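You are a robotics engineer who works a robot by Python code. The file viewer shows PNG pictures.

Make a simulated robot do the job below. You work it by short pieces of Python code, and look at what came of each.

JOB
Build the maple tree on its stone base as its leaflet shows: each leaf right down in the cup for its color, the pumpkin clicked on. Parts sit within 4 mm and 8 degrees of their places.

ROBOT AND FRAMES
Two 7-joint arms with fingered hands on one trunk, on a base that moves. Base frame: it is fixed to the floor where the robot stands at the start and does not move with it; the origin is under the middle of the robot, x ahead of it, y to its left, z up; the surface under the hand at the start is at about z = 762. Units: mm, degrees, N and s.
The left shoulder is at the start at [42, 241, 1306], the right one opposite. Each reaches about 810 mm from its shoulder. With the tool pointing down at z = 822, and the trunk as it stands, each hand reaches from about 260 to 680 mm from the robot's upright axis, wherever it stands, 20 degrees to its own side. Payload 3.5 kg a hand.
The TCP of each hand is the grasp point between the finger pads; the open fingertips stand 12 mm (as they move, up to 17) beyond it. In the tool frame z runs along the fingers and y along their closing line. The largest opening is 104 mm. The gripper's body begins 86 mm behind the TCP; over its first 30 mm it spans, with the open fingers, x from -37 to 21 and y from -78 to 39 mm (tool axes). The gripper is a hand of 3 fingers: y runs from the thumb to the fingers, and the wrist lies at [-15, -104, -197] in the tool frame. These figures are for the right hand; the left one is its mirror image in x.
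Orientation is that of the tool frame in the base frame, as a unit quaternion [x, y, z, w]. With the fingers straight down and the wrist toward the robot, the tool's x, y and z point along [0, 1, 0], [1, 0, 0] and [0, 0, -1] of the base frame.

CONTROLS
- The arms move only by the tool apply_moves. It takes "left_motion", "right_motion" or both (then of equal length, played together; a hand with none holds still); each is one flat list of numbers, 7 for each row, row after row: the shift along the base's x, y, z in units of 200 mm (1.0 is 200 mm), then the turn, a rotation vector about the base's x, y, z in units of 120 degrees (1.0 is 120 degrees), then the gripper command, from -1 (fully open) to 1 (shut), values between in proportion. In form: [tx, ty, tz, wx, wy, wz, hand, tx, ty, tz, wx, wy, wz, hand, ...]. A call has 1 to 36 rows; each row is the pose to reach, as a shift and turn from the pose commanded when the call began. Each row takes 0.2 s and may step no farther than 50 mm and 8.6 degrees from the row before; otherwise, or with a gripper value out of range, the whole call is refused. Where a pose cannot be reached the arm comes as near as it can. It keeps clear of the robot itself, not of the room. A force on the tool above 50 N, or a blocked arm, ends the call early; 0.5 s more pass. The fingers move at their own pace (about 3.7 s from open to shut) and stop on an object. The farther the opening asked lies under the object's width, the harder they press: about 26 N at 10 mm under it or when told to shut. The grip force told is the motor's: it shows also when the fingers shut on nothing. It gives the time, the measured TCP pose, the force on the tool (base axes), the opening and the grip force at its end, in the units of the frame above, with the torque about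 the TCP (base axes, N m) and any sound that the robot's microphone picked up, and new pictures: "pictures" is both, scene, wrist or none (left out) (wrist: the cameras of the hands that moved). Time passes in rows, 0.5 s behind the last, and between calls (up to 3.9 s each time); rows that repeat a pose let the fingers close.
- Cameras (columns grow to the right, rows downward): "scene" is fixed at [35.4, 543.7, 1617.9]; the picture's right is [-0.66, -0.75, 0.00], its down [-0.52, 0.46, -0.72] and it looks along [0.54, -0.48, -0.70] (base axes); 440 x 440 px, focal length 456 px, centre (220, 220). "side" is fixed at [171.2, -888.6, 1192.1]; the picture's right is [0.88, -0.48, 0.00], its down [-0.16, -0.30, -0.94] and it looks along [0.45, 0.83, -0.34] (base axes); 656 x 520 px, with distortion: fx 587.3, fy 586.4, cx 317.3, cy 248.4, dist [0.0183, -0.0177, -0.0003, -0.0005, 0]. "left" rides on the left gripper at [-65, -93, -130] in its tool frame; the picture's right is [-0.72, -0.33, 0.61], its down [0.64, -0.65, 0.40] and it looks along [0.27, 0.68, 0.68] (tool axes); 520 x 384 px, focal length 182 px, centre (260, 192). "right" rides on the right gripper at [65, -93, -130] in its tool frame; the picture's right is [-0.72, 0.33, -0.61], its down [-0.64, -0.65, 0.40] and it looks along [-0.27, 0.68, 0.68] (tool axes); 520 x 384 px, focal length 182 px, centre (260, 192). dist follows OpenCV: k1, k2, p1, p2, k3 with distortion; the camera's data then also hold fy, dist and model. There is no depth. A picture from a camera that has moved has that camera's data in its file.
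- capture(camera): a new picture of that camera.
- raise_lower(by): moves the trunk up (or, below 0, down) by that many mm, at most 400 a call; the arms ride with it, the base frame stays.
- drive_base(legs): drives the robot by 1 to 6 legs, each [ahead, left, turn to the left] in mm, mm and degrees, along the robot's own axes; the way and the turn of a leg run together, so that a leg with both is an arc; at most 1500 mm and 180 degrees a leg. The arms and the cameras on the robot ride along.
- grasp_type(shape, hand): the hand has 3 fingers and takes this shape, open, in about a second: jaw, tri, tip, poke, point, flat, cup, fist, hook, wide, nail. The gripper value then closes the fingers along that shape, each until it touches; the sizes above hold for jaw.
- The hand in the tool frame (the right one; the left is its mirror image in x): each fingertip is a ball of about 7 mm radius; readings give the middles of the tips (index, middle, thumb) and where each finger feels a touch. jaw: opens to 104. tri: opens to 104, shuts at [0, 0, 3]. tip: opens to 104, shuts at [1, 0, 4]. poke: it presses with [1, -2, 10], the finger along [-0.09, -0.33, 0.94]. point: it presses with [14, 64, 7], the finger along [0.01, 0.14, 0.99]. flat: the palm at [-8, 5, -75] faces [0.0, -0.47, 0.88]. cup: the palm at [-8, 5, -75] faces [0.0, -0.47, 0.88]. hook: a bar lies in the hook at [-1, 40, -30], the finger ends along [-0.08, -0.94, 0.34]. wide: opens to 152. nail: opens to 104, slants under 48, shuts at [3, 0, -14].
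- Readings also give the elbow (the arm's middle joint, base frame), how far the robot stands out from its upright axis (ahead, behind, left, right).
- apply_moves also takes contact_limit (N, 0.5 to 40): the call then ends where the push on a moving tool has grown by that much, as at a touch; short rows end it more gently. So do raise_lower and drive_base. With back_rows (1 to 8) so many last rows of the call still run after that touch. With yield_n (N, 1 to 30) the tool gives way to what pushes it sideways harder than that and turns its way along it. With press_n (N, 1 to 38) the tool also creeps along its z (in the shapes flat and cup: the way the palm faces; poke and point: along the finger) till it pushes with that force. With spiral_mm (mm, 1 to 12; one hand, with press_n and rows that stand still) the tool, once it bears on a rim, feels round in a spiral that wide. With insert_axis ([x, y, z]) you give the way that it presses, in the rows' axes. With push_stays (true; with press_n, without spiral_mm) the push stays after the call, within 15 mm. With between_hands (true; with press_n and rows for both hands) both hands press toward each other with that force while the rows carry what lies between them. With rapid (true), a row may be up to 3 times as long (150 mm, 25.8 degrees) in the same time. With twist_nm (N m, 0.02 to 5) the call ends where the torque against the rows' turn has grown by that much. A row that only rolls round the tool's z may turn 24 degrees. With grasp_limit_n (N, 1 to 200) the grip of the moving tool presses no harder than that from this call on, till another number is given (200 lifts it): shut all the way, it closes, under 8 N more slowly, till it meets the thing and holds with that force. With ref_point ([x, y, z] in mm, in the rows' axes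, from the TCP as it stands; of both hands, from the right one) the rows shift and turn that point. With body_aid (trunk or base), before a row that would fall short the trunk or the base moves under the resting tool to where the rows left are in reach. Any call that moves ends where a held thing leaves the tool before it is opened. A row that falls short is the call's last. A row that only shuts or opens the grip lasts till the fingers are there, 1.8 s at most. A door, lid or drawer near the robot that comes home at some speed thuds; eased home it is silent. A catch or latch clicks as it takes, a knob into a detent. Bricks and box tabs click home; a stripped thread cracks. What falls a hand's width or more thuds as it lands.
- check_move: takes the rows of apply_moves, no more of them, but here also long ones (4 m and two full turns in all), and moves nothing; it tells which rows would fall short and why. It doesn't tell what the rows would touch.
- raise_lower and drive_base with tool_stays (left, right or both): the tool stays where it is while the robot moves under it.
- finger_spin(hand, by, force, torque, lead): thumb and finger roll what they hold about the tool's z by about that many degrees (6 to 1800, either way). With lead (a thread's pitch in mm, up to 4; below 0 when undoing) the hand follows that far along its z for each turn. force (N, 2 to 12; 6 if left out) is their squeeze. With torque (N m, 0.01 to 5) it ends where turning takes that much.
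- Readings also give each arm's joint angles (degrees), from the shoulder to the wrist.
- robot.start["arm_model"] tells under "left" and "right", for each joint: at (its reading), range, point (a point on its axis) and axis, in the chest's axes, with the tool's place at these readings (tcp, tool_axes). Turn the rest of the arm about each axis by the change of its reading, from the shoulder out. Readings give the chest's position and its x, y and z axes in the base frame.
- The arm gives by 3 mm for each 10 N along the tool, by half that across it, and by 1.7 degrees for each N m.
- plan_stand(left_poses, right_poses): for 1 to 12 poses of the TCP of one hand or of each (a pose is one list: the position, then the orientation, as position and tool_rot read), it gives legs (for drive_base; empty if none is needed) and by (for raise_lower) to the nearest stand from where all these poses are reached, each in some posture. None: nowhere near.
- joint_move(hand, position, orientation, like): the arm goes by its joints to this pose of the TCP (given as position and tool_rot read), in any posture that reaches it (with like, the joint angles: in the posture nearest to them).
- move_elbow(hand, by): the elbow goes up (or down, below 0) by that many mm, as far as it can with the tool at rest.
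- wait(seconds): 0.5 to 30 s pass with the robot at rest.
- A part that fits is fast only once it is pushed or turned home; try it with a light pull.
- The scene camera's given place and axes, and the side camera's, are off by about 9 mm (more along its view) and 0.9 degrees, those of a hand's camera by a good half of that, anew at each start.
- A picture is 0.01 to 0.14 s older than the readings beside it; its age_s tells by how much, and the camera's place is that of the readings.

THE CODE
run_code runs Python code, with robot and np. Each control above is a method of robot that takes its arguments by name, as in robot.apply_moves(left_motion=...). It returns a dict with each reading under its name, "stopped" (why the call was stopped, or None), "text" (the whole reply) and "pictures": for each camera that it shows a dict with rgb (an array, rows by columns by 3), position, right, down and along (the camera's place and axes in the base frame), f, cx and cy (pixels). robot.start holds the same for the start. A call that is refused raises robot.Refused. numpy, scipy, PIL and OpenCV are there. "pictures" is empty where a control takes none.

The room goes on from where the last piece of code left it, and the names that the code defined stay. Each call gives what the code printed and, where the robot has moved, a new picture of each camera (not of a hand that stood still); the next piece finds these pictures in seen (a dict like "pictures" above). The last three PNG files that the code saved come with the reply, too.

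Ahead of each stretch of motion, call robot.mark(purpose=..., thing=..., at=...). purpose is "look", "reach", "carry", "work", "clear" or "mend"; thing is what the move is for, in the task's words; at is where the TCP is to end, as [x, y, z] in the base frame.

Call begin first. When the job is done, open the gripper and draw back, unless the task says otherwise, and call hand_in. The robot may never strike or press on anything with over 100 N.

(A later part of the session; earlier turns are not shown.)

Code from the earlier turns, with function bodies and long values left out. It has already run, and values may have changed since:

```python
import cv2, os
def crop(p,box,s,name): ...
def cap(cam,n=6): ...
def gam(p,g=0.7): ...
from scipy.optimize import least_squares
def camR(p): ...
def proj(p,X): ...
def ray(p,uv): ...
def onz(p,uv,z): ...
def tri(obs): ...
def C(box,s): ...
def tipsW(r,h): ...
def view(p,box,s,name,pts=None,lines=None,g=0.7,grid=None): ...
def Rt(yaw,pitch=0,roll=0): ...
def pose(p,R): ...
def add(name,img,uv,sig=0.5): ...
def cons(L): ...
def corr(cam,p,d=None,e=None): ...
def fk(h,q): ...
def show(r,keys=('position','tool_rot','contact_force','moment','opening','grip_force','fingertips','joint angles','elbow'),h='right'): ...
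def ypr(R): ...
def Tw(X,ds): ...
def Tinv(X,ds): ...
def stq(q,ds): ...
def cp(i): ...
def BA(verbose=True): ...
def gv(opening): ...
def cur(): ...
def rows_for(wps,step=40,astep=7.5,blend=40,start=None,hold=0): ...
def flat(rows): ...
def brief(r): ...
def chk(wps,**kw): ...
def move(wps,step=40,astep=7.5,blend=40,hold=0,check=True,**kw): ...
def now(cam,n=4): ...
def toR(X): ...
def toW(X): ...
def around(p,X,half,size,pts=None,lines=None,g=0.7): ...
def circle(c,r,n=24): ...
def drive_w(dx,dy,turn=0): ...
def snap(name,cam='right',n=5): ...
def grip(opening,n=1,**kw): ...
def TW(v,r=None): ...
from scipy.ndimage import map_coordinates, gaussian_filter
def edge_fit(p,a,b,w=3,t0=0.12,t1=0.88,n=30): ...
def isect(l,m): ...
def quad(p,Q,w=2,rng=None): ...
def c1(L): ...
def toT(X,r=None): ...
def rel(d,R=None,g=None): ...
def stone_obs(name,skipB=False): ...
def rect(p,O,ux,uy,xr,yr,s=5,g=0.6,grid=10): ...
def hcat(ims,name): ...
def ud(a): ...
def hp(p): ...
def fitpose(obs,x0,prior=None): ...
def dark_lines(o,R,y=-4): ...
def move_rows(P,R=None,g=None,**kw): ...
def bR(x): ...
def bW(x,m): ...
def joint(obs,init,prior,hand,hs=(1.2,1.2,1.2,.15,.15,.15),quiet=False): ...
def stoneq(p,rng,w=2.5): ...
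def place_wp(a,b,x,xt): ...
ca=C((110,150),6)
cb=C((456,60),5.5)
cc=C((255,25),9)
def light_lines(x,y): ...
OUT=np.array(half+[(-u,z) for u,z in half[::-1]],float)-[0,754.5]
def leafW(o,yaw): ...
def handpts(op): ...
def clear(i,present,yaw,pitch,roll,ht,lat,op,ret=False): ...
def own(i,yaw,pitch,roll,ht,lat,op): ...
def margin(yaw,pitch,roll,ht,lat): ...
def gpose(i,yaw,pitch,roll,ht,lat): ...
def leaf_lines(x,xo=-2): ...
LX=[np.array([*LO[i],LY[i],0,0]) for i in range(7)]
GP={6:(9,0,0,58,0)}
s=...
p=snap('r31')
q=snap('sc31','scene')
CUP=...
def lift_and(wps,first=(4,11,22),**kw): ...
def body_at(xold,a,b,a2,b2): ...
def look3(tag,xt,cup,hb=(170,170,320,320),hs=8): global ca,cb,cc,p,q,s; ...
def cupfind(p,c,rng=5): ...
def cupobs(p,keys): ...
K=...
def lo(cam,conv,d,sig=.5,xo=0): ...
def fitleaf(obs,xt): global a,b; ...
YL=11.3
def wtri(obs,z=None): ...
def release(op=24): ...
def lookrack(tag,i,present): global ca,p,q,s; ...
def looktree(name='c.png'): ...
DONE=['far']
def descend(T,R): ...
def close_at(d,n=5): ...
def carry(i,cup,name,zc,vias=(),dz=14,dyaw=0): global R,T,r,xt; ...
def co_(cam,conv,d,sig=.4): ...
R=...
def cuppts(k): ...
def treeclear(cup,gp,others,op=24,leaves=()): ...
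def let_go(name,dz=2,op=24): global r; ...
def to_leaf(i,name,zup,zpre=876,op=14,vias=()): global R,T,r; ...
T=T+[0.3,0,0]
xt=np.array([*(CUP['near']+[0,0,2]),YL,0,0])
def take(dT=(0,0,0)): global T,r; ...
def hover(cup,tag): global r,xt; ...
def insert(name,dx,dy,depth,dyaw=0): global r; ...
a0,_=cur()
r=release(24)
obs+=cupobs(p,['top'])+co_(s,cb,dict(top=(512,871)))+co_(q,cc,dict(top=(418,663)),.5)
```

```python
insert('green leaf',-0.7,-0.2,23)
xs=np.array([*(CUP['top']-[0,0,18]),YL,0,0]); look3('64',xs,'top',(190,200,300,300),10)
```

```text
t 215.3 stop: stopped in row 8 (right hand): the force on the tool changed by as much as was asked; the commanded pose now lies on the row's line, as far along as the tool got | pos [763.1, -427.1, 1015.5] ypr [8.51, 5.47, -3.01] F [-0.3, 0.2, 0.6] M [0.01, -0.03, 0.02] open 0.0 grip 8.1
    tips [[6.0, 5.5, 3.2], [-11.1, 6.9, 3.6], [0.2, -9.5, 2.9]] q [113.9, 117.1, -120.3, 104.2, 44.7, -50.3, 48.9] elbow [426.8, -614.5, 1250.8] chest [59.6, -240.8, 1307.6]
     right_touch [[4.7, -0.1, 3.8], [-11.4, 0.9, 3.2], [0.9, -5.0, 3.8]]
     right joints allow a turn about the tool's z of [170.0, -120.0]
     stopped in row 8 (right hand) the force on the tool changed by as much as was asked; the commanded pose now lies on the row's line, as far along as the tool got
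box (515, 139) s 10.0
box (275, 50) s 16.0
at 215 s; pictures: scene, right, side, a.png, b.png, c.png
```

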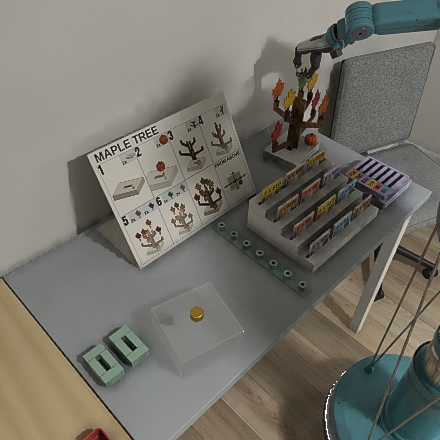

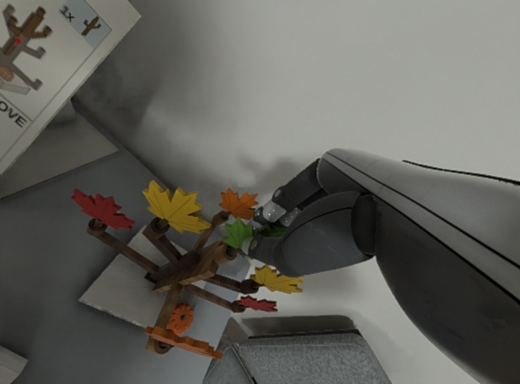

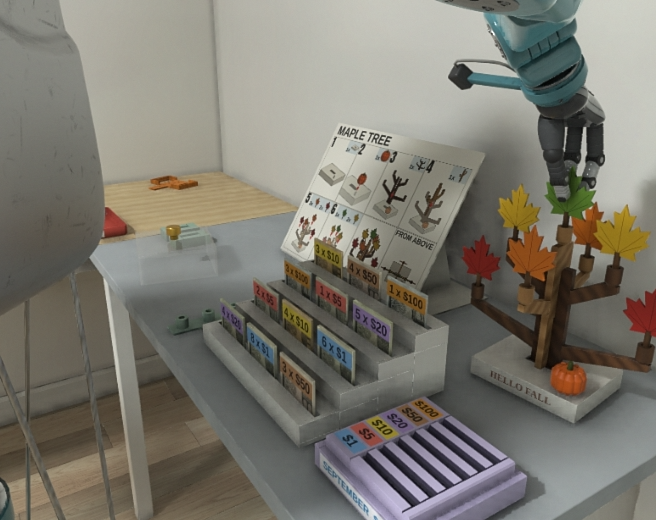

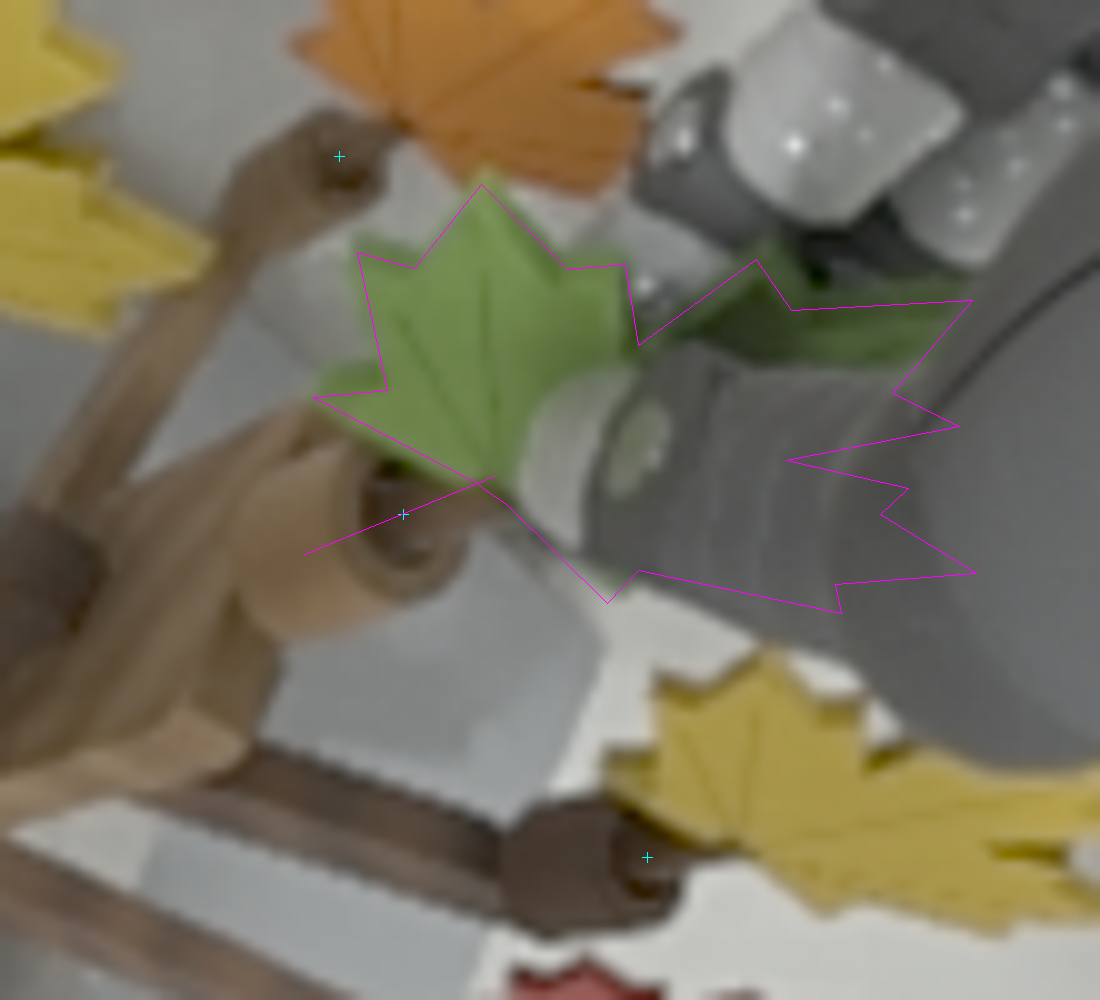

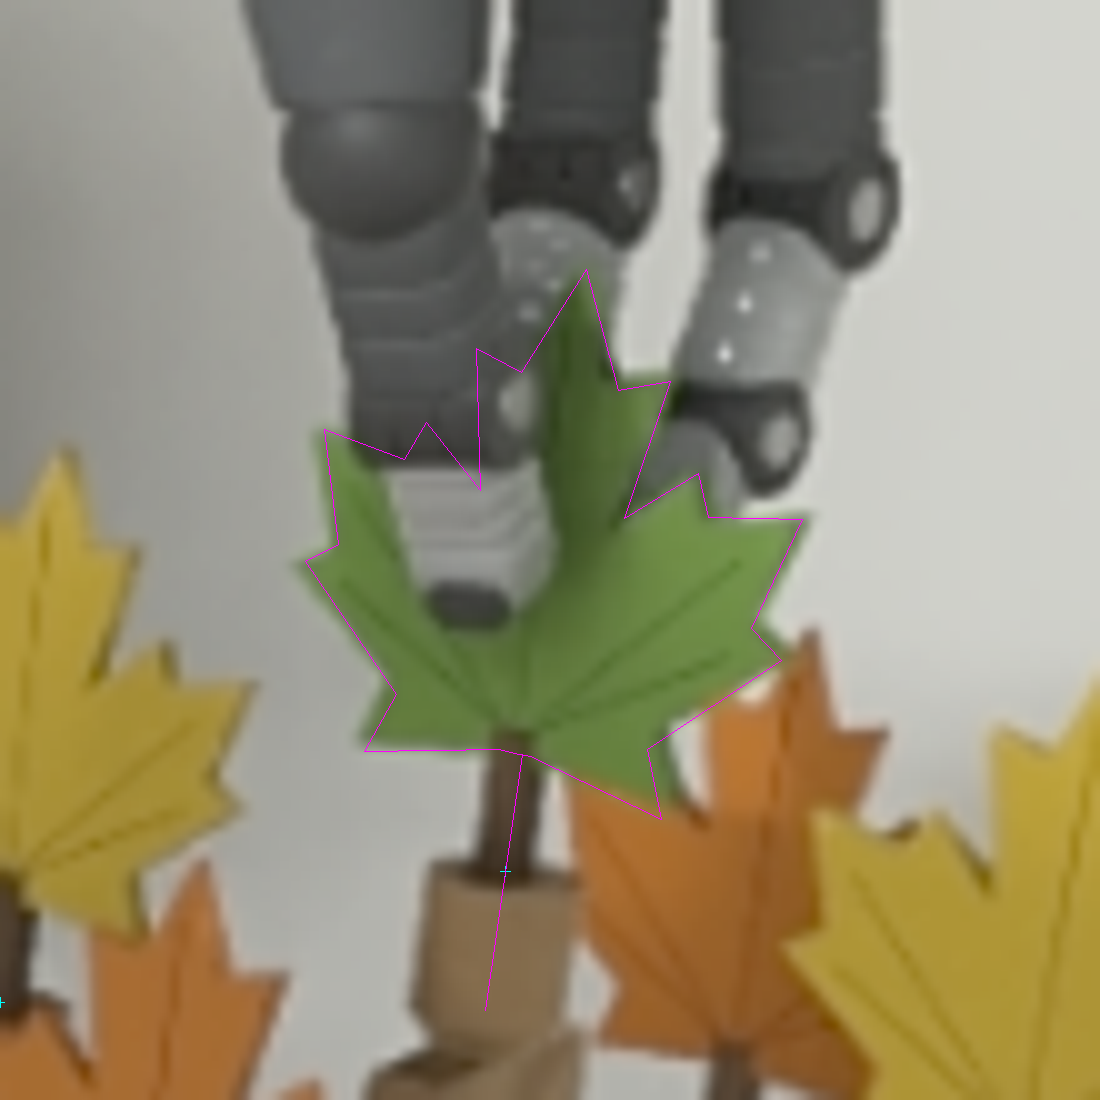

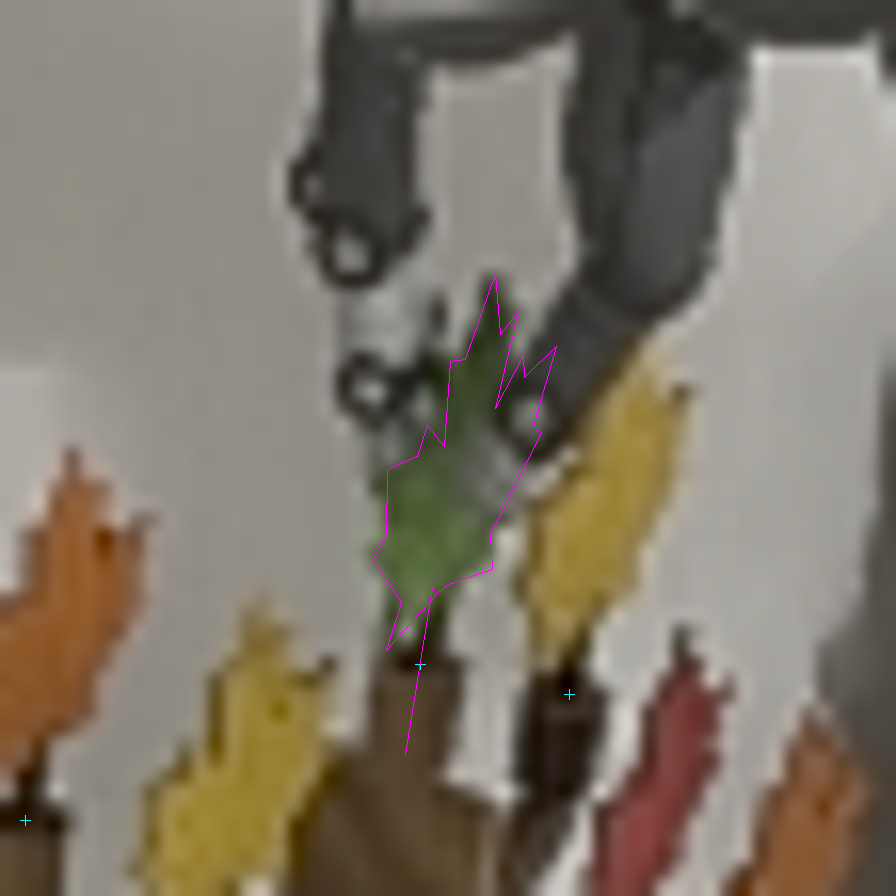

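```python
a0,_=cur(); E=[635.,-230.,1090.]
robot.mark(purpose='clear',thing='green leaf',at=E)
wp=[([a0[0],a0[1],1092],None,None),(E,None,-1.0)]
chk(wp,step=36,blend=24)
r=release(24); assert r['right_opening']>17
r=move(wp,step=36,blend=24); DONE.append('top')
p=snap('r65'); s=snap('sd65','side'); q=snap('sc65','scene'); looktree()
L=sum([leaf_lines(np.array([*(CUP[k]-[0,0,17.5]),YL,0,0])) for k in DONE],[])
view(p,(80,184,330,384),5,'a.png',pts=list(CUP.values()),lines=L,g=0.55)
view(s,(446,155,656,425),5,'b.png')
```

```text
10 {'stopped': None, 'text': 'every row is in reach\nright fingertips at the last pose, as now bent (base frame): [[640.0, -224.0, 1085.0], [645.0, -240.0, 1086.0], [627.0, -232.0, 1085.0]]', 'every row is in reach': '', 'right fingertips at the last pose, as now bent (base frame)': [[640.0, -224.0, 1085.0], [645.0, -240.0, 1086.0], [627.0, -232.0, 1085.0]]}
t 216.8 stop: None | pos [763.7, -427.9, 1015.5] ypr [8.51, 5.47, -3.01] F [-0.4, 1.2, -0.1] M [0.01, 0.02, 0.0] open 21.1 grip 0.1
    tips [[5.9, 19.4, 4.2], [-11.1, 18.5, 3.6], [0.3, -20.3, 2.7]] q [113.8, 117.3, -120.1, 104.3, 44.7, -50.3, 48.8] elbow [426.8, -618.4, 1252.2] chest [59.8, -240.9, 1307.6]
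     left_mean force [-0.1, 0.2, -0.07]
     right_mean force [-0.03, -0.12, 0.4]
     right joints allow a turn about the tool's z of [170.0, -120.0]
t 219.3 stop: None | pos [635.1, -228.5, 1088.3] ypr [8.59, 5.47, -3.01] F [0.3, -0.1, -0.2] M [-0.02, 0.02, -0.01] open 93.8 grip 0.0
    tips [[5.4, 54.5, 4.0], [-10.9, 54.7, 4.1], [0.5, -54.5, 2.6]] q [110.5, 91.1, -114.2, 134.5, 42.2, -87.8, 90.2] elbow [520.7, -532.4, 1301.3] chest [59.0, -240.8, 1309.0]
     right joints allow a turn about the tool's z of [80.0, -250.0]
at 219 s; pictures: scene, right, side, c.png, a.png, b.png
```

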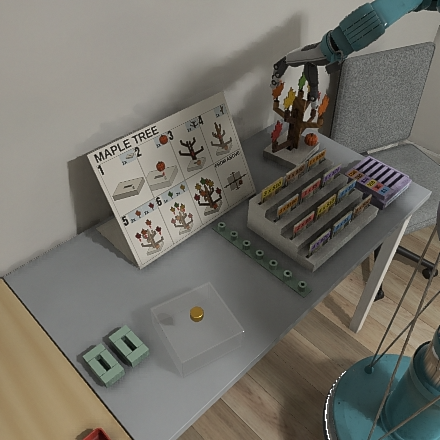

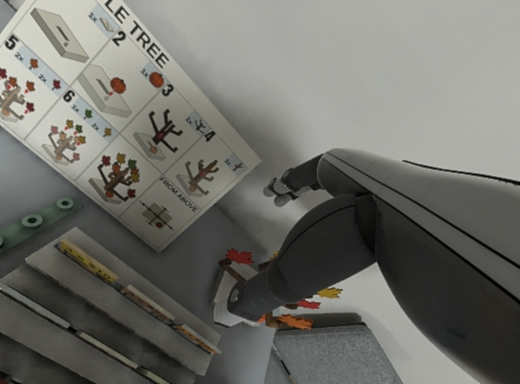

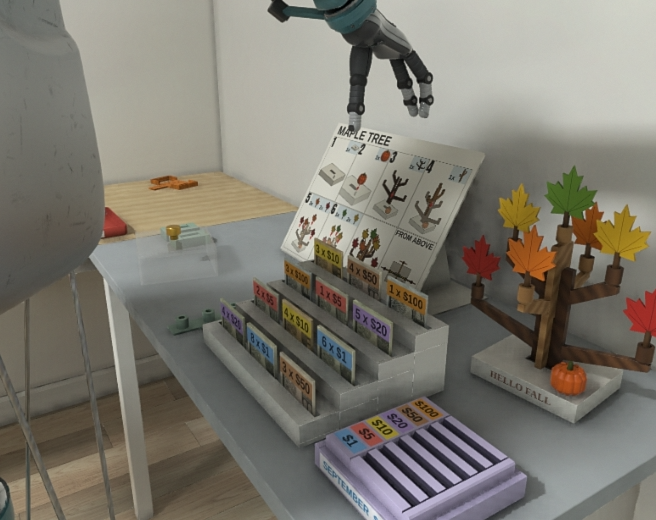

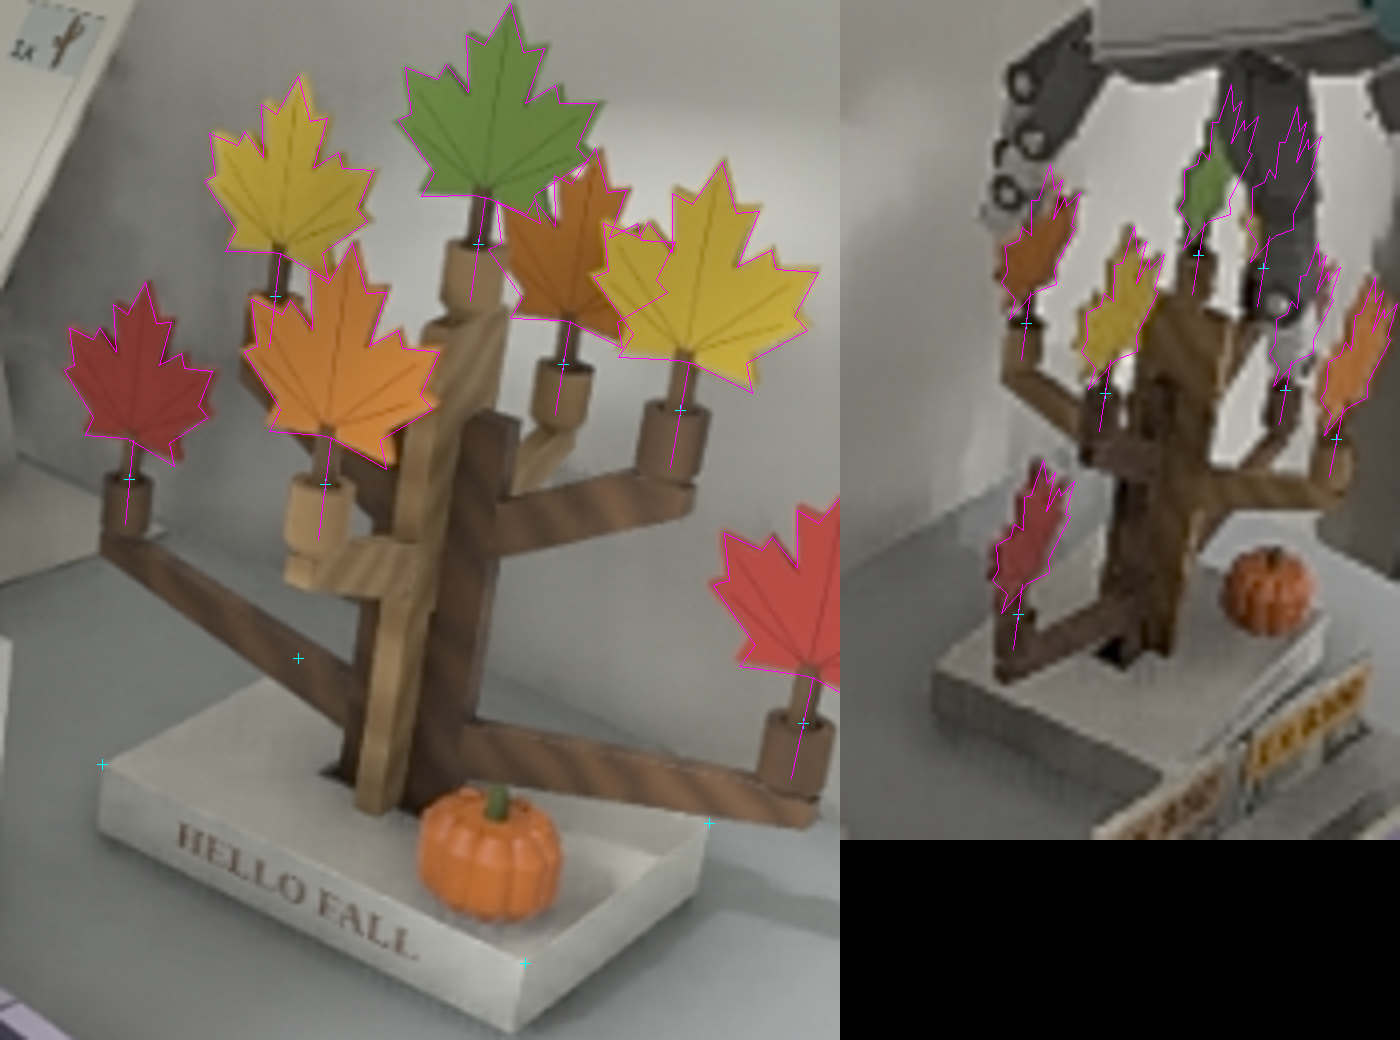

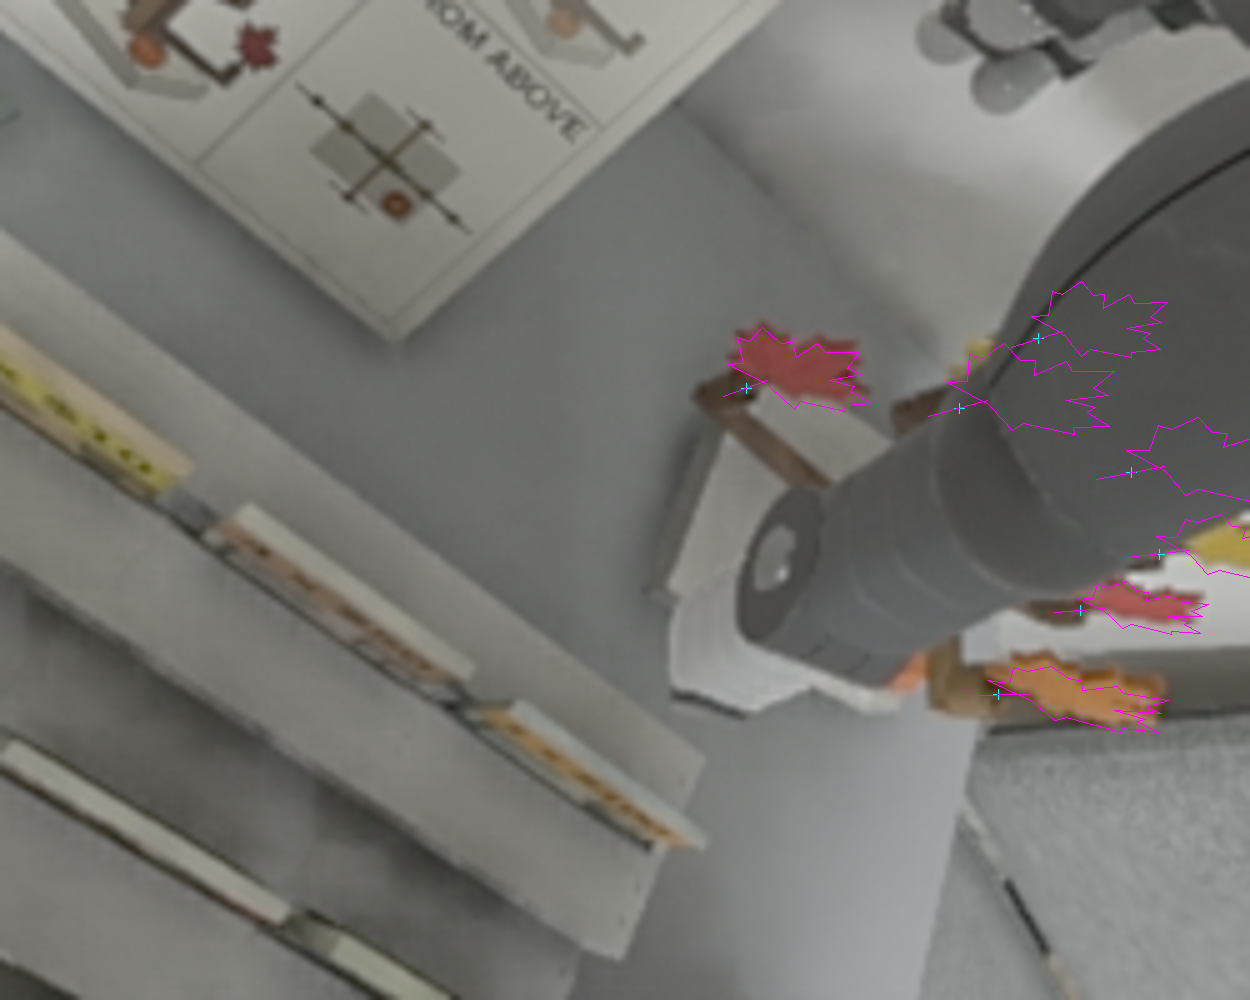

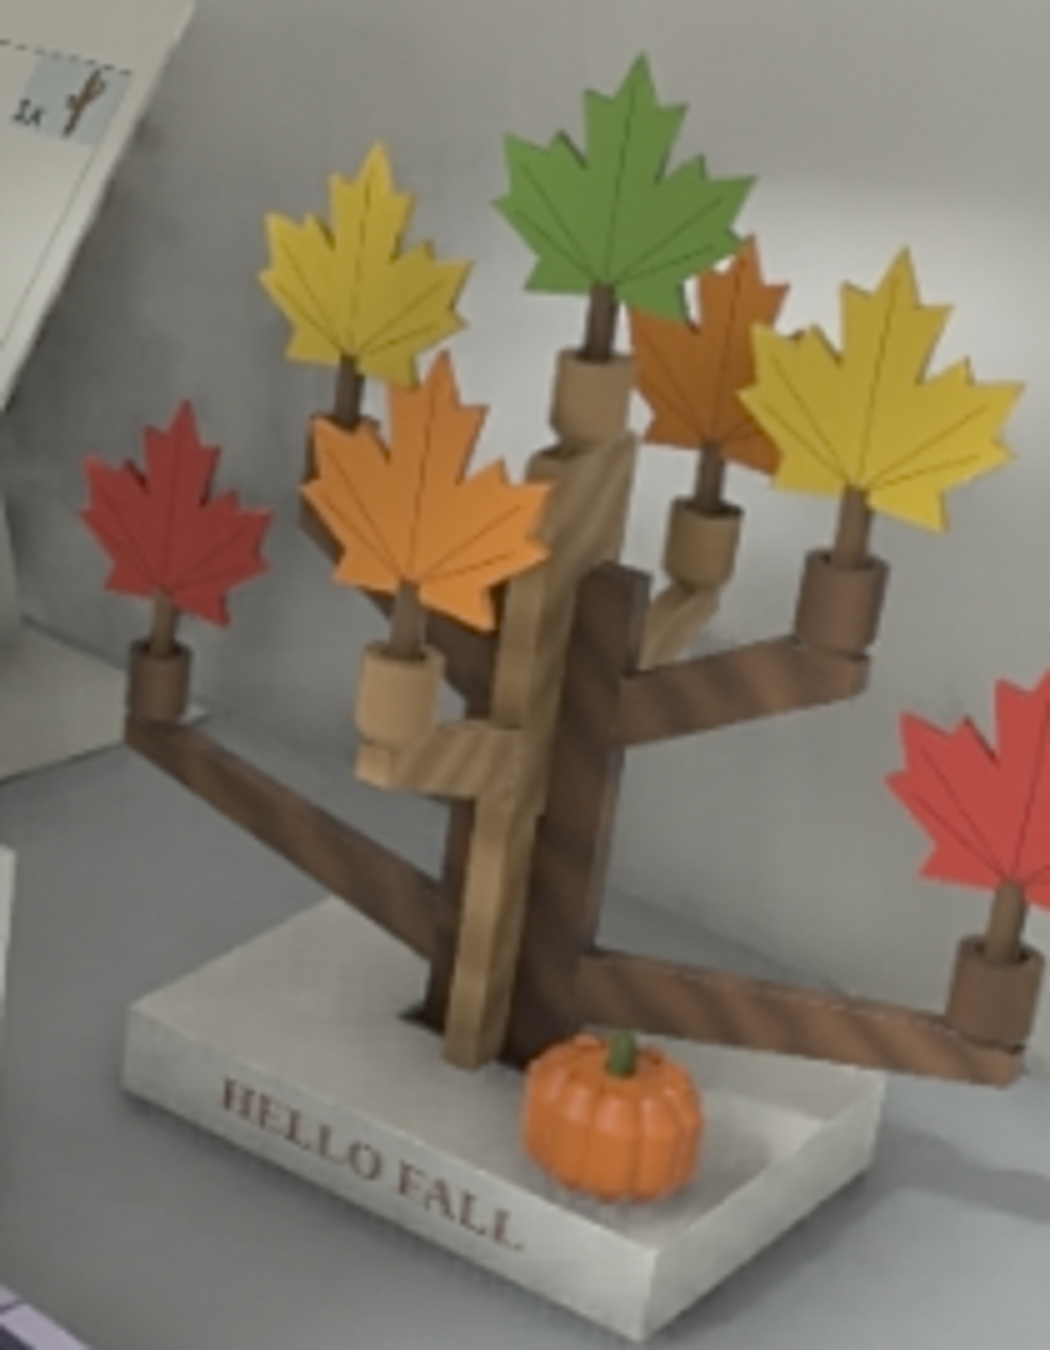

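```python
cf=C((446,155),5)
PT=dict(top=dict(top=(643,50),lA=(502,131),lB=(491,203),lC=(525,291),rA=(759,175),rB=(744,246),rC=(690,323)),
 hl=dict(top=(379,138),lA=(265,211),lB=(257,276),lC=(285,361),rA=(476,261),rB=(469,324),rC=(418,394)),
 hr=dict(top=(906,244),lA=(750,322),lB=(737,393),lC=(769,489),rA=(1027,383),rB=(1016,455),rC=(946,532)),
 near=dict(top=(445,347),lA=(312,417),lB=(301,487),lC=(331,583),rA=(557,485),rB=(550,554),rC=(493,632)),
 ll=dict(top=(188,396),lA=(84,455),lB=(78,513),lC=(103,592),rA=(275,512),rB=(269,568),rC=(229,629)),
 far=dict(top=(752,233),lA=(628,304),lB=(622,366),lC=(643,444)),
 lr=dict(lA=(901,709),lB=(885,780),lC=(919,876)))
for k,d in PT.items():
    def f(x):
        o=[(proj(s,bW(x,[dict(l=-2,r=1,t=0)[n[0]],*K[n]]))[0]-cf(*uv))/.5 for n,uv in d.items()]
        return np.concatenate(o+[(x[:2]-CUP[k][:2])/.7,x[4:]/2.5,[(x[3]-YL)/15]])
    so=least_squares(f,[*(CUP[k]-[0,0,18]),YL,0,0]); x=so.x; sd_=np.sqrt(np.diag(np.linalg.inv(so.jac.T@so.jac)))
    print(k,'depth %.1f  yaw err %.1f (sd %.1f)  lean %.1f %.1f'%(CUP[k][2]-x[2],x[3]-YL,sd_[3],x[4],x[5]))
from PIL import Image
st=robot.start['pictures']
Image.fromarray(np.hstack([st['scene']['rgb'],q['rgb']]).astype(np.uint8)).resize((1540,770),Image.LANCZOS).save('a.png')
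```

```text
top depth 16.8  yaw err 5.7 (sd 1.4)  lean -1.8 0.6
hl depth 17.0  yaw err -0.3 (sd 1.1)  lean -0.3 0.5
hr depth 16.1  yaw err 1.7 (sd 1.2)  lean -1.4 0.5
near depth 16.3  yaw err 2.1 (sd 1.0)  lean -1.2 0.8
ll depth 17.0  yaw err 2.8 (sd 1.2)  lean -0.4 0.7
far depth 18.7  yaw err -6.2 (sd 2.4)  lean 1.8 -0.8
lr depth 15.5  yaw err 8.7 (sd 10.1)  lean 0.7 -0.2
at 219 s; pictures: a.png
```

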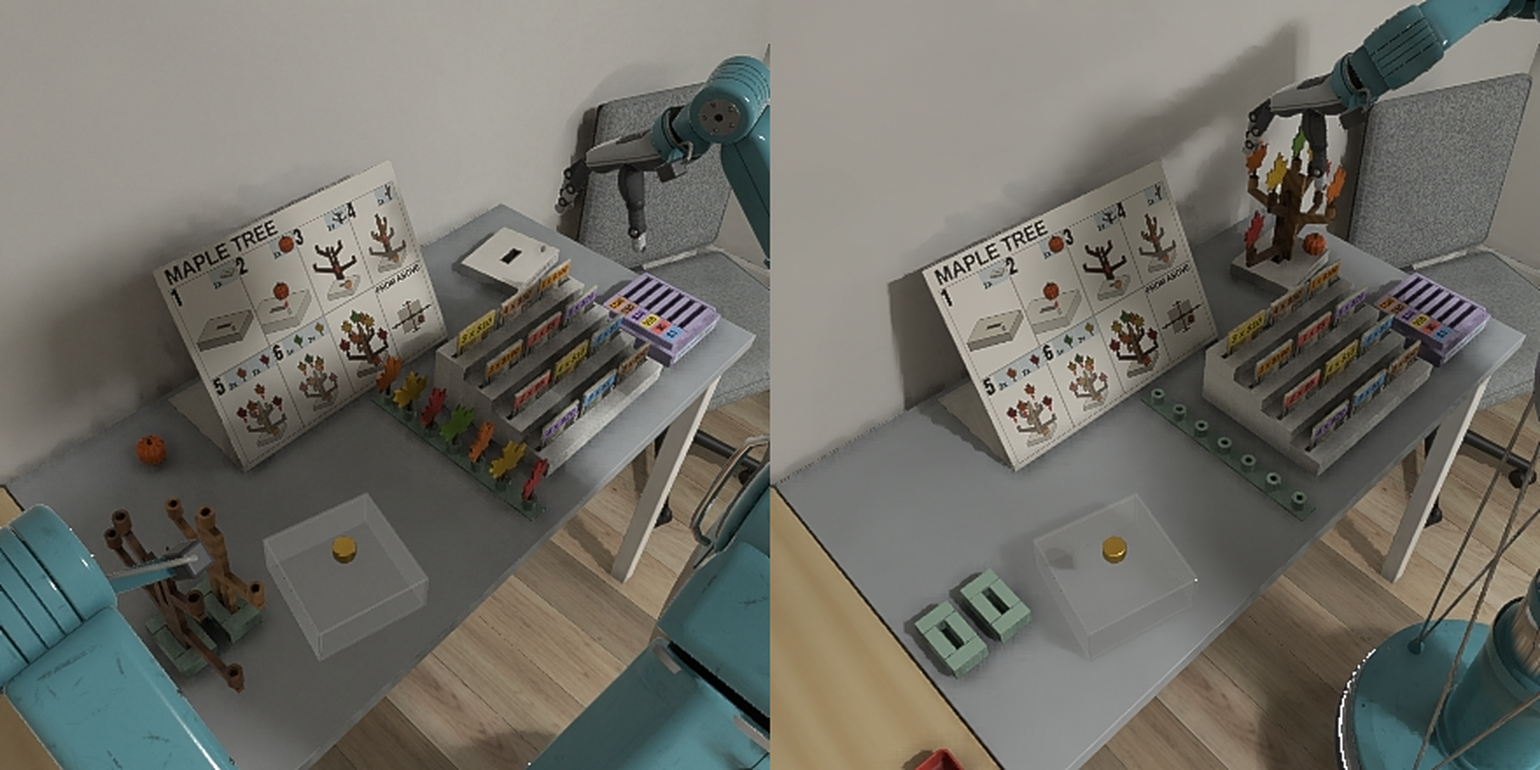

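```python
from scipy.optimize import minimize
from scipy.ndimage import binary_dilation,binary_erosion
pics=[cp('r62'),cp('r64'),cp('r65'),cp('sd65'),cp('sc65'),cp('sc64')]
ims=[]
for k in ['far','lr','top']:
    row=[]
    for pc,half in ([(pics[0],30),(pics[1],30),(pics[4],16),(pics[5],16)]):
        L=[leaf_lines(np.array([*(CUP[k]-[0,0,17.3]),YL,0,0]),xo)[0] for xo in(-2,2)]
        row.append(np.array(around(pc,CUP[k]+[0,0,38],half,400,lines=L,g=.6)[0].convert('RGB')))
    ims.append(np.hstack(row))
Image.fromarray(np.vstack(ims)).save('a.png')
```

```text
box (196, 183) s 6.666666666666667
box (209, 175) s 6.666666666666667
box (262, 73) s 12.5
box (262, 73) s 12.5
box (212, 275) s 6.666666666666667
box (228, 274) s 6.666666666666667
box (299, 84) s 12.5
box (299, 84) s 12.5
box (204, 220) s 6.666666666666667
box (225, 211) s 6.666666666666667
box (287, 63) s 12.5
box (287, 63) s 12.5
at 219 s; pictures: a.png
```

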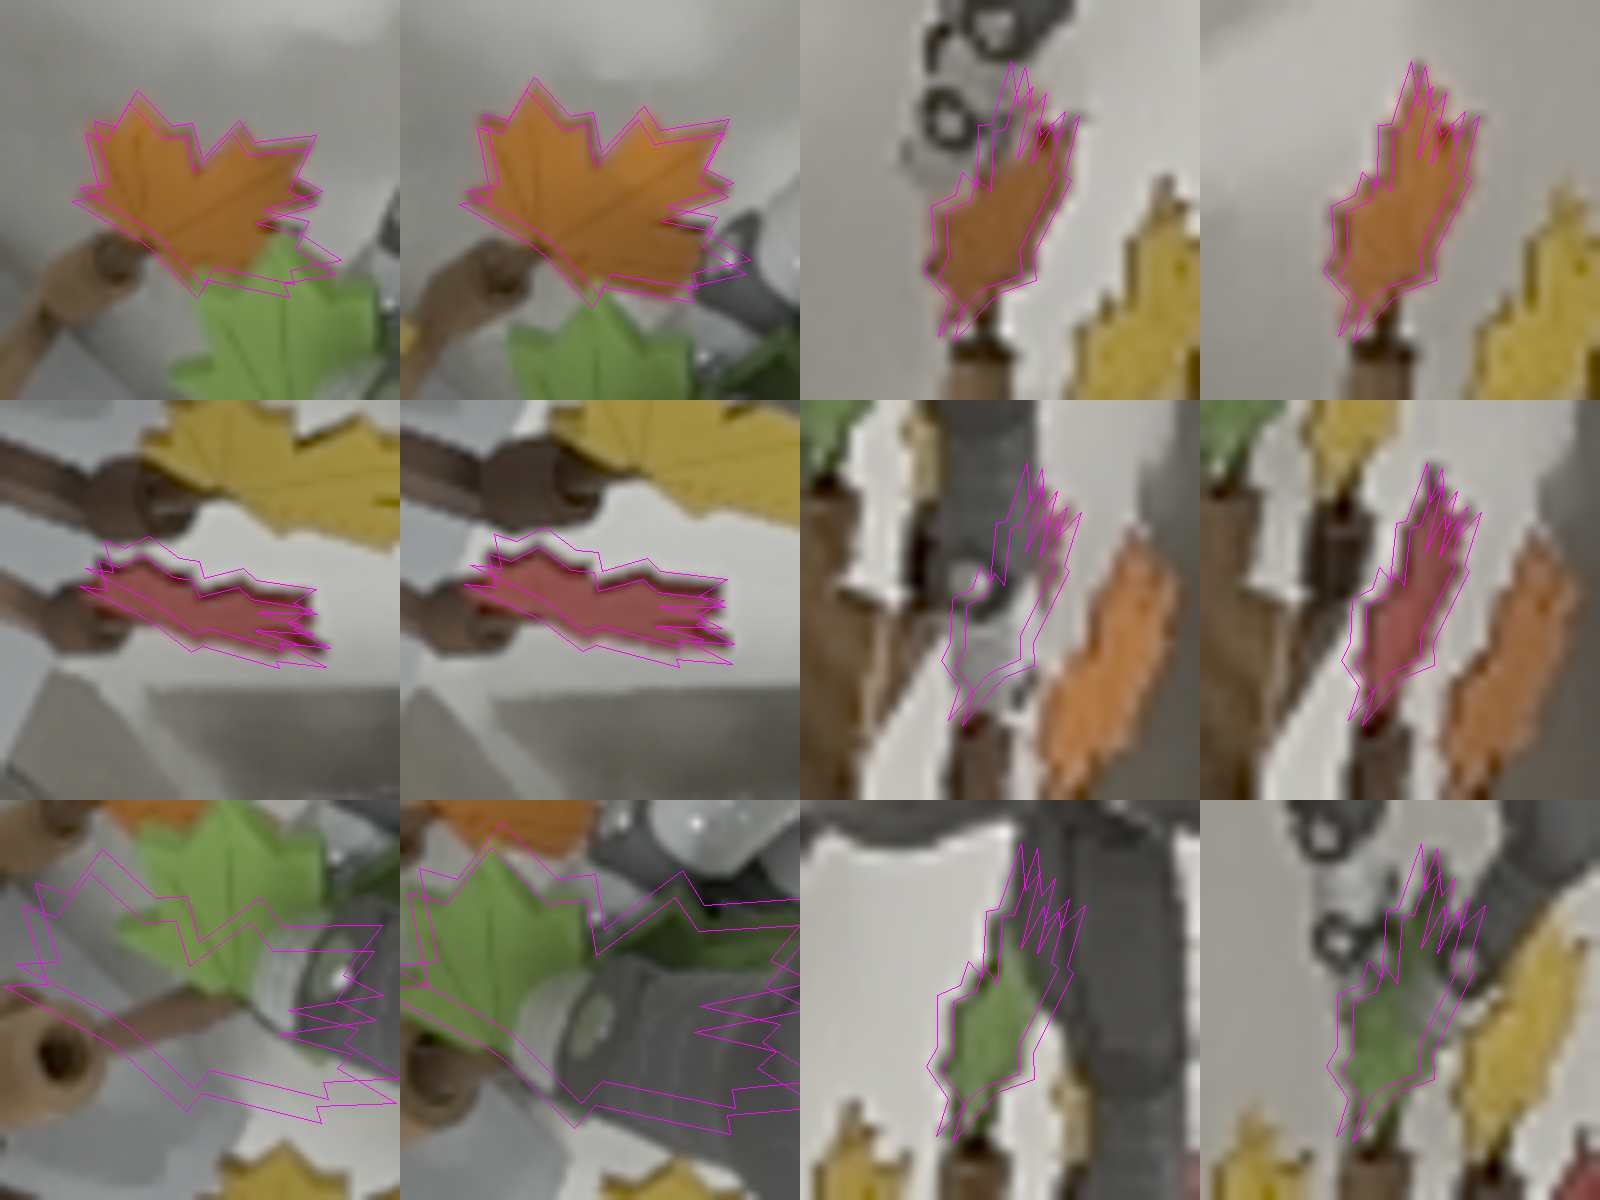

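```python
OUTa=np.array(OUT,float)
def render(pc,x,box,th=4,sc=1.,ss=8,sig=.6):
    W,H=(box[2]-box[0])*ss,(box[3]-box[1])*ss; P=[]
    for xo in(-th/2,th/2):
        X=bR(x).apply(np.c_[np.full(len(OUTa),xo),OUTa[:,0]*sc,57+(OUTa[:,1]-57)*sc])+x[:3]
        P.append(np.round(((proj(pc,X)-box[:2]+.5)*ss-.5)*16).astype(np.int32))
    face=np.zeros((H,W),np.uint8); al=face.copy()
    for Q in P: cv2.fillPoly(al,[Q],255,cv2.LINE_AA,4)
    for i in range(len(OUTa)-1): cv2.fillPoly(al,[np.array([P[0][i],P[0][i+1],P[1][i+1],P[1][i]])],255,cv2.LINE_AA,4)
    cv2.fillPoly(face,[P[0]],255,cv2.LINE_AA,4)
    d=lambda m:gaussian_filter(m.reshape(H//ss,ss,W//ss,ss).mean((1,3))/255.,sig)
    f_=d(face); return f_,np.clip(d(al)-f_,0,1)
def silfit(k,pc,yaw,th=4,sc=1.,ret=False):
    x0=np.array([*(CUP[k]-[0,0,17]),YL,0,0]); uv=proj(pc,leaf_lines(x0)[0]); H,W=pc['rgb'].shape[:2]
    box=np.array([max(uv[:,0].min()-6,0),max(uv[:,1].min()-6,0),min(uv[:,0].max()+7,W),min(uv[:,1].max()+7,H)]).astype(int)
    I=pc['rgb'][box[1]:box[3],box[0]:box[2]].astype(float); f0,e0=render(pc,x0,box); m=binary_dilation(f0+e0>.3,iterations=3)
    Y=I[m]
    def cost(v):
        x=x0+[v[0],v[1],v[2],yaw,v[3],v[4]]; f_,e_=render(pc,x,box,th,sc); A=np.c_[f_[m],e_[m],1-f_[m]-e_[m]]; w=np.ones(len(Y))
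        for _ in range(4):
            c=np.linalg.lstsq(A*w[:,None],Y*w[:,None],rcond=None)[0]; e=np.linalg.norm(Y-A@c,axis=1); w=1/np.sqrt(1+(e/22)**2)
        return np.log1p((e/22)**2).sum()+.3*((np.array(v)/[1.5,1.5,1.5,2,2])**2).sum()
    o=minimize(cost,np.zeros(5),method='Nelder-Mead',options=dict(initial_simplex=np.vstack([np.zeros(5),np.eye(5)*.8]),maxfev=220,xatol=.05,fatol=.1))
    return o.fun
ys=[-6,-3,0,2,4,6,8,11]
for k,names in [('top',['sc65','sd65']),('lr',['sc64','r64','r62','r56']),('far',['sc64']),('hr',['sc62','r62']),('hl',['sc65','r64']),('ll',['r64']),('near',['sc65'])]:
    for n in names:
        c=np.array([silfit(k,cp(n),y) for y in ys]); print(k,n,'best',ys[c.argmin()],(c-c.min()).round(0))
```

```text
top sc65 best 11 [ 78. 119. 188. 262. 274. 296. 310.   0.]
top sd65 best 6 [160.  84.  24.   8.   5.   0.  16.  74.]
lr sc64 best 6 [71. 81. 46. 26.  8.  0.  7. 32.]
lr r64 best 6 [437. 316. 148. 123.  40.   0.  88. 214.]
lr r62 best 6 [392. 328. 150. 134.  34.   0.  75. 184.]
lr r56 best 4 [834. 609. 367. 280.   0.  14. 141. 356.]
far sc64 best -6 [ 0.  8.  1.  6. 18. 31. 48. 72.]
hr sc62 best 2 [33. 19.  4.  0. 15. 34. 55. 81.]
hr r62 best 2 [546. 337.  92.   0.  89. 215. 332. 531.]
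hl sc65 best -6 [  0.   1.  18.  44.  65.  81. 107. 148.]
hl r64 best -3 [157.   0.   7. 115. 249. 413. 527. 689.]
ll r64 best 2 [385. 232.  69.   0.  30. 159. 252. 356.]
near sc65 best -6 [  0.   4.  10.  52.  61.  75.  88. 109.]
at 219 s; pictures: none, as the robot has not moved
```

```python
def prep(pc,x0,dil=3,excl=None):
    uv=proj(pc,leaf_lines(x0)[0]); H,W=pc['rgb'].shape[:2]
    box=np.array([max(uv[:,0].min()-7,0),max(uv[:,1].min()-7,0),min(uv[:,0].max()+8,W),min(uv[:,1].max()+8,H)]).astype(int)
    I=pc['rgb'][box[1]:box[3],box[0]:box[2]].astype(float); f0,e0=render(pc,x0,box); m=binary_dilation(f0+e0>.3,iterations=dil)
    if excl is not None: m&=~excl(I,box)
    return pc,box,m,I[m]
def icost(pr,x,th,sc):
    pc,box,m,Y=pr; f_,e_=render(pc,x,box,th,sc,ss=6); A=np.c_[f_[m],e_[m],1-f_[m]-e_[m]]; w=np.ones(len(Y))
    for _ in range(4):
        c=np.linalg.lstsq(A*w[:,None],Y*w[:,None],rcond=None)[0]; e=np.linalg.norm(Y-A@c,axis=1); w=1/np.sqrt(1+(e/22)**2)
    return np.log1p((e/22)**2).sum()
def fit1(pc,x0,th=4,sc=1.,free=False,excl=None,dil=3):
    pr=prep(pc,x0,dil,excl); n=8 if free else 6
    def cost(v): return icost(pr,x0+v[:6]*[1,1,1,2,1,1],th+(v[6]*.5 if free else 0),sc+(v[7]*.02 if free else 0))+.3*((v[[0,1,2,4,5]]/[1.5,1.5,1.5,2,2])**2).sum()
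    v=np.zeros(n)
    for st_ in(1,.5):
        o=minimize(cost,v,method='Nelder-Mead',options=dict(initial_simplex=np.vstack([v,v+np.eye(n)*st_]),maxfev=450,xatol=.03,fatol=.05)); v=o.x
    return np.r_[v[:6]*[1,1,1,2,1,1],th+(v[6]*.5 if free else 0),100*(sc+(v[7]*.02 if free else 0))]
X0=lambda k,dy=0:np.array([*(CUP[k]-[0,0,17]),YL+dy,0,0])
print('rack1',fit1(cp('r49'),np.array(LX[1])+[1.5,0,0,0,0,0],free=True,dil=5))
print('rack1 side',fit1(cp('sd53'),np.array(LX[1]),free=True))
print('ll side',fit1(cp('sd65'),X0('ll'),free=True))
print('hr side',fit1(cp('sd65'),X0('hr'),free=True))
print('far r56',fit1(cp('r55'),X0('far'),free=True))
print('top side',fit1(cp('sd65'),X0('top'),free=True))
```

```text
rack1 [  0.2  -0.1   0.5   1.3  -0.6   0.1   3.4 101. ]
rack1 side [  0.4   0.2  -1.3   0.5  -0.5   0.8   3.3 103.1]
ll side [ 0.5  0.9  0.2  4.  -1.1  0.3  3.9 97.7]
hr side [ -2.2   1.8   0.6   1.5  -1.2   1.2   4.1 100.9]
far r56 [-0.1  1.8 -1.4 -0.9  0.4  0.5  4.2 97. ]
top side [ 0.2  0.7 -0.3  4.7 -0.5 -0.   3.4 98.8]
at 219 s; pictures: none, as the robot has not moved
```

```python
np.set_printoptions(precision=1,suppress=True)
for k,names,dy in [('lr',['r54','r55','r58','r59','r62','r63','r64','sc61','sc62','sc64'],3),('top',['sd64','sd65'],2),('near',['r58','r59','r64','sd65'],0),('hl',['r62','r64','sd65'],0),('far',['r62','r64','sc64'],0),('hr',['r62','r63'],0),('ll',['r62','r64','r65'],0)]:
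    print(k,[(n,fit1(cp(n),X0(k,dy),3.3)[3:6].__add__([dy,0,0]).round(1).tolist()) for n in names if n!='sc61'])
def exq(I,box):
    yy,xx=np.mgrid[box[1]:box[3],box[0]:box[2]]; u=(xx-287+.5)*12.5; v=(yy-63+.5)*12.5
    return (u>150+ (v-60)*0.42)|(v<150)
print('top scene',fit1(cp('sc65'),X0('top',2),3.3,excl=exq)[3:6]+[2,0,0])
```

```text
lr [('r54', [4.8, -0.6, -0.5]), ('r55', [4.8, -0.1, 0.3]), ('r58', [4.6, -0.3, -0.8]), ('r59', [4.1, 0.5, -1.5]), ('r62', [4.9, -0.3, -0.0]), ('r63', [4.9, -0.3, -0.5]), ('r64', [4.6, -0.2, -0.1]), ('sc62', [6.1, -0.1, -0.8]), ('sc64', [5.5, -0.0, -1.3])]
top [('sd64', [-0.8, 0.5, -0.6]), ('sd65', [4.0, 0.1, 0.1])]
near [('r58', [0.8, 0.3, -1.2]), ('r59', [6.6, -3.7, 4.0]), ('r64', [0.9, -0.0, -0.4]), ('sd65', [0.7, -0.5, -0.2])]
hl [('r62', [-1.8, 0.3, 0.5]), ('r64', [-1.6, 0.7, 0.5]), ('sd65', [-3.3, 0.4, 0.7])]
far [('r62', [-2.2, 1.7, 0.4]), ('r64', [-2.3, 0.8, 0.0]), ('sc64', [-0.3, -0.5, -0.6])]
hr [('r62', [1.3, 0.2, -0.3]), ('r63', [0.5, 0.6, -0.9])]
ll [('r62', [2.4, -0.2, -0.1]), ('r64', [2.5, -0.5, -0.2]), ('r65', [3.1, -0.5, -1.8])]
top scene [4.  0.3 0.4]
at 219 s; pictures: none, as the robot has not moved
```

Request:
hand_in()

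```text
Handed in.
```

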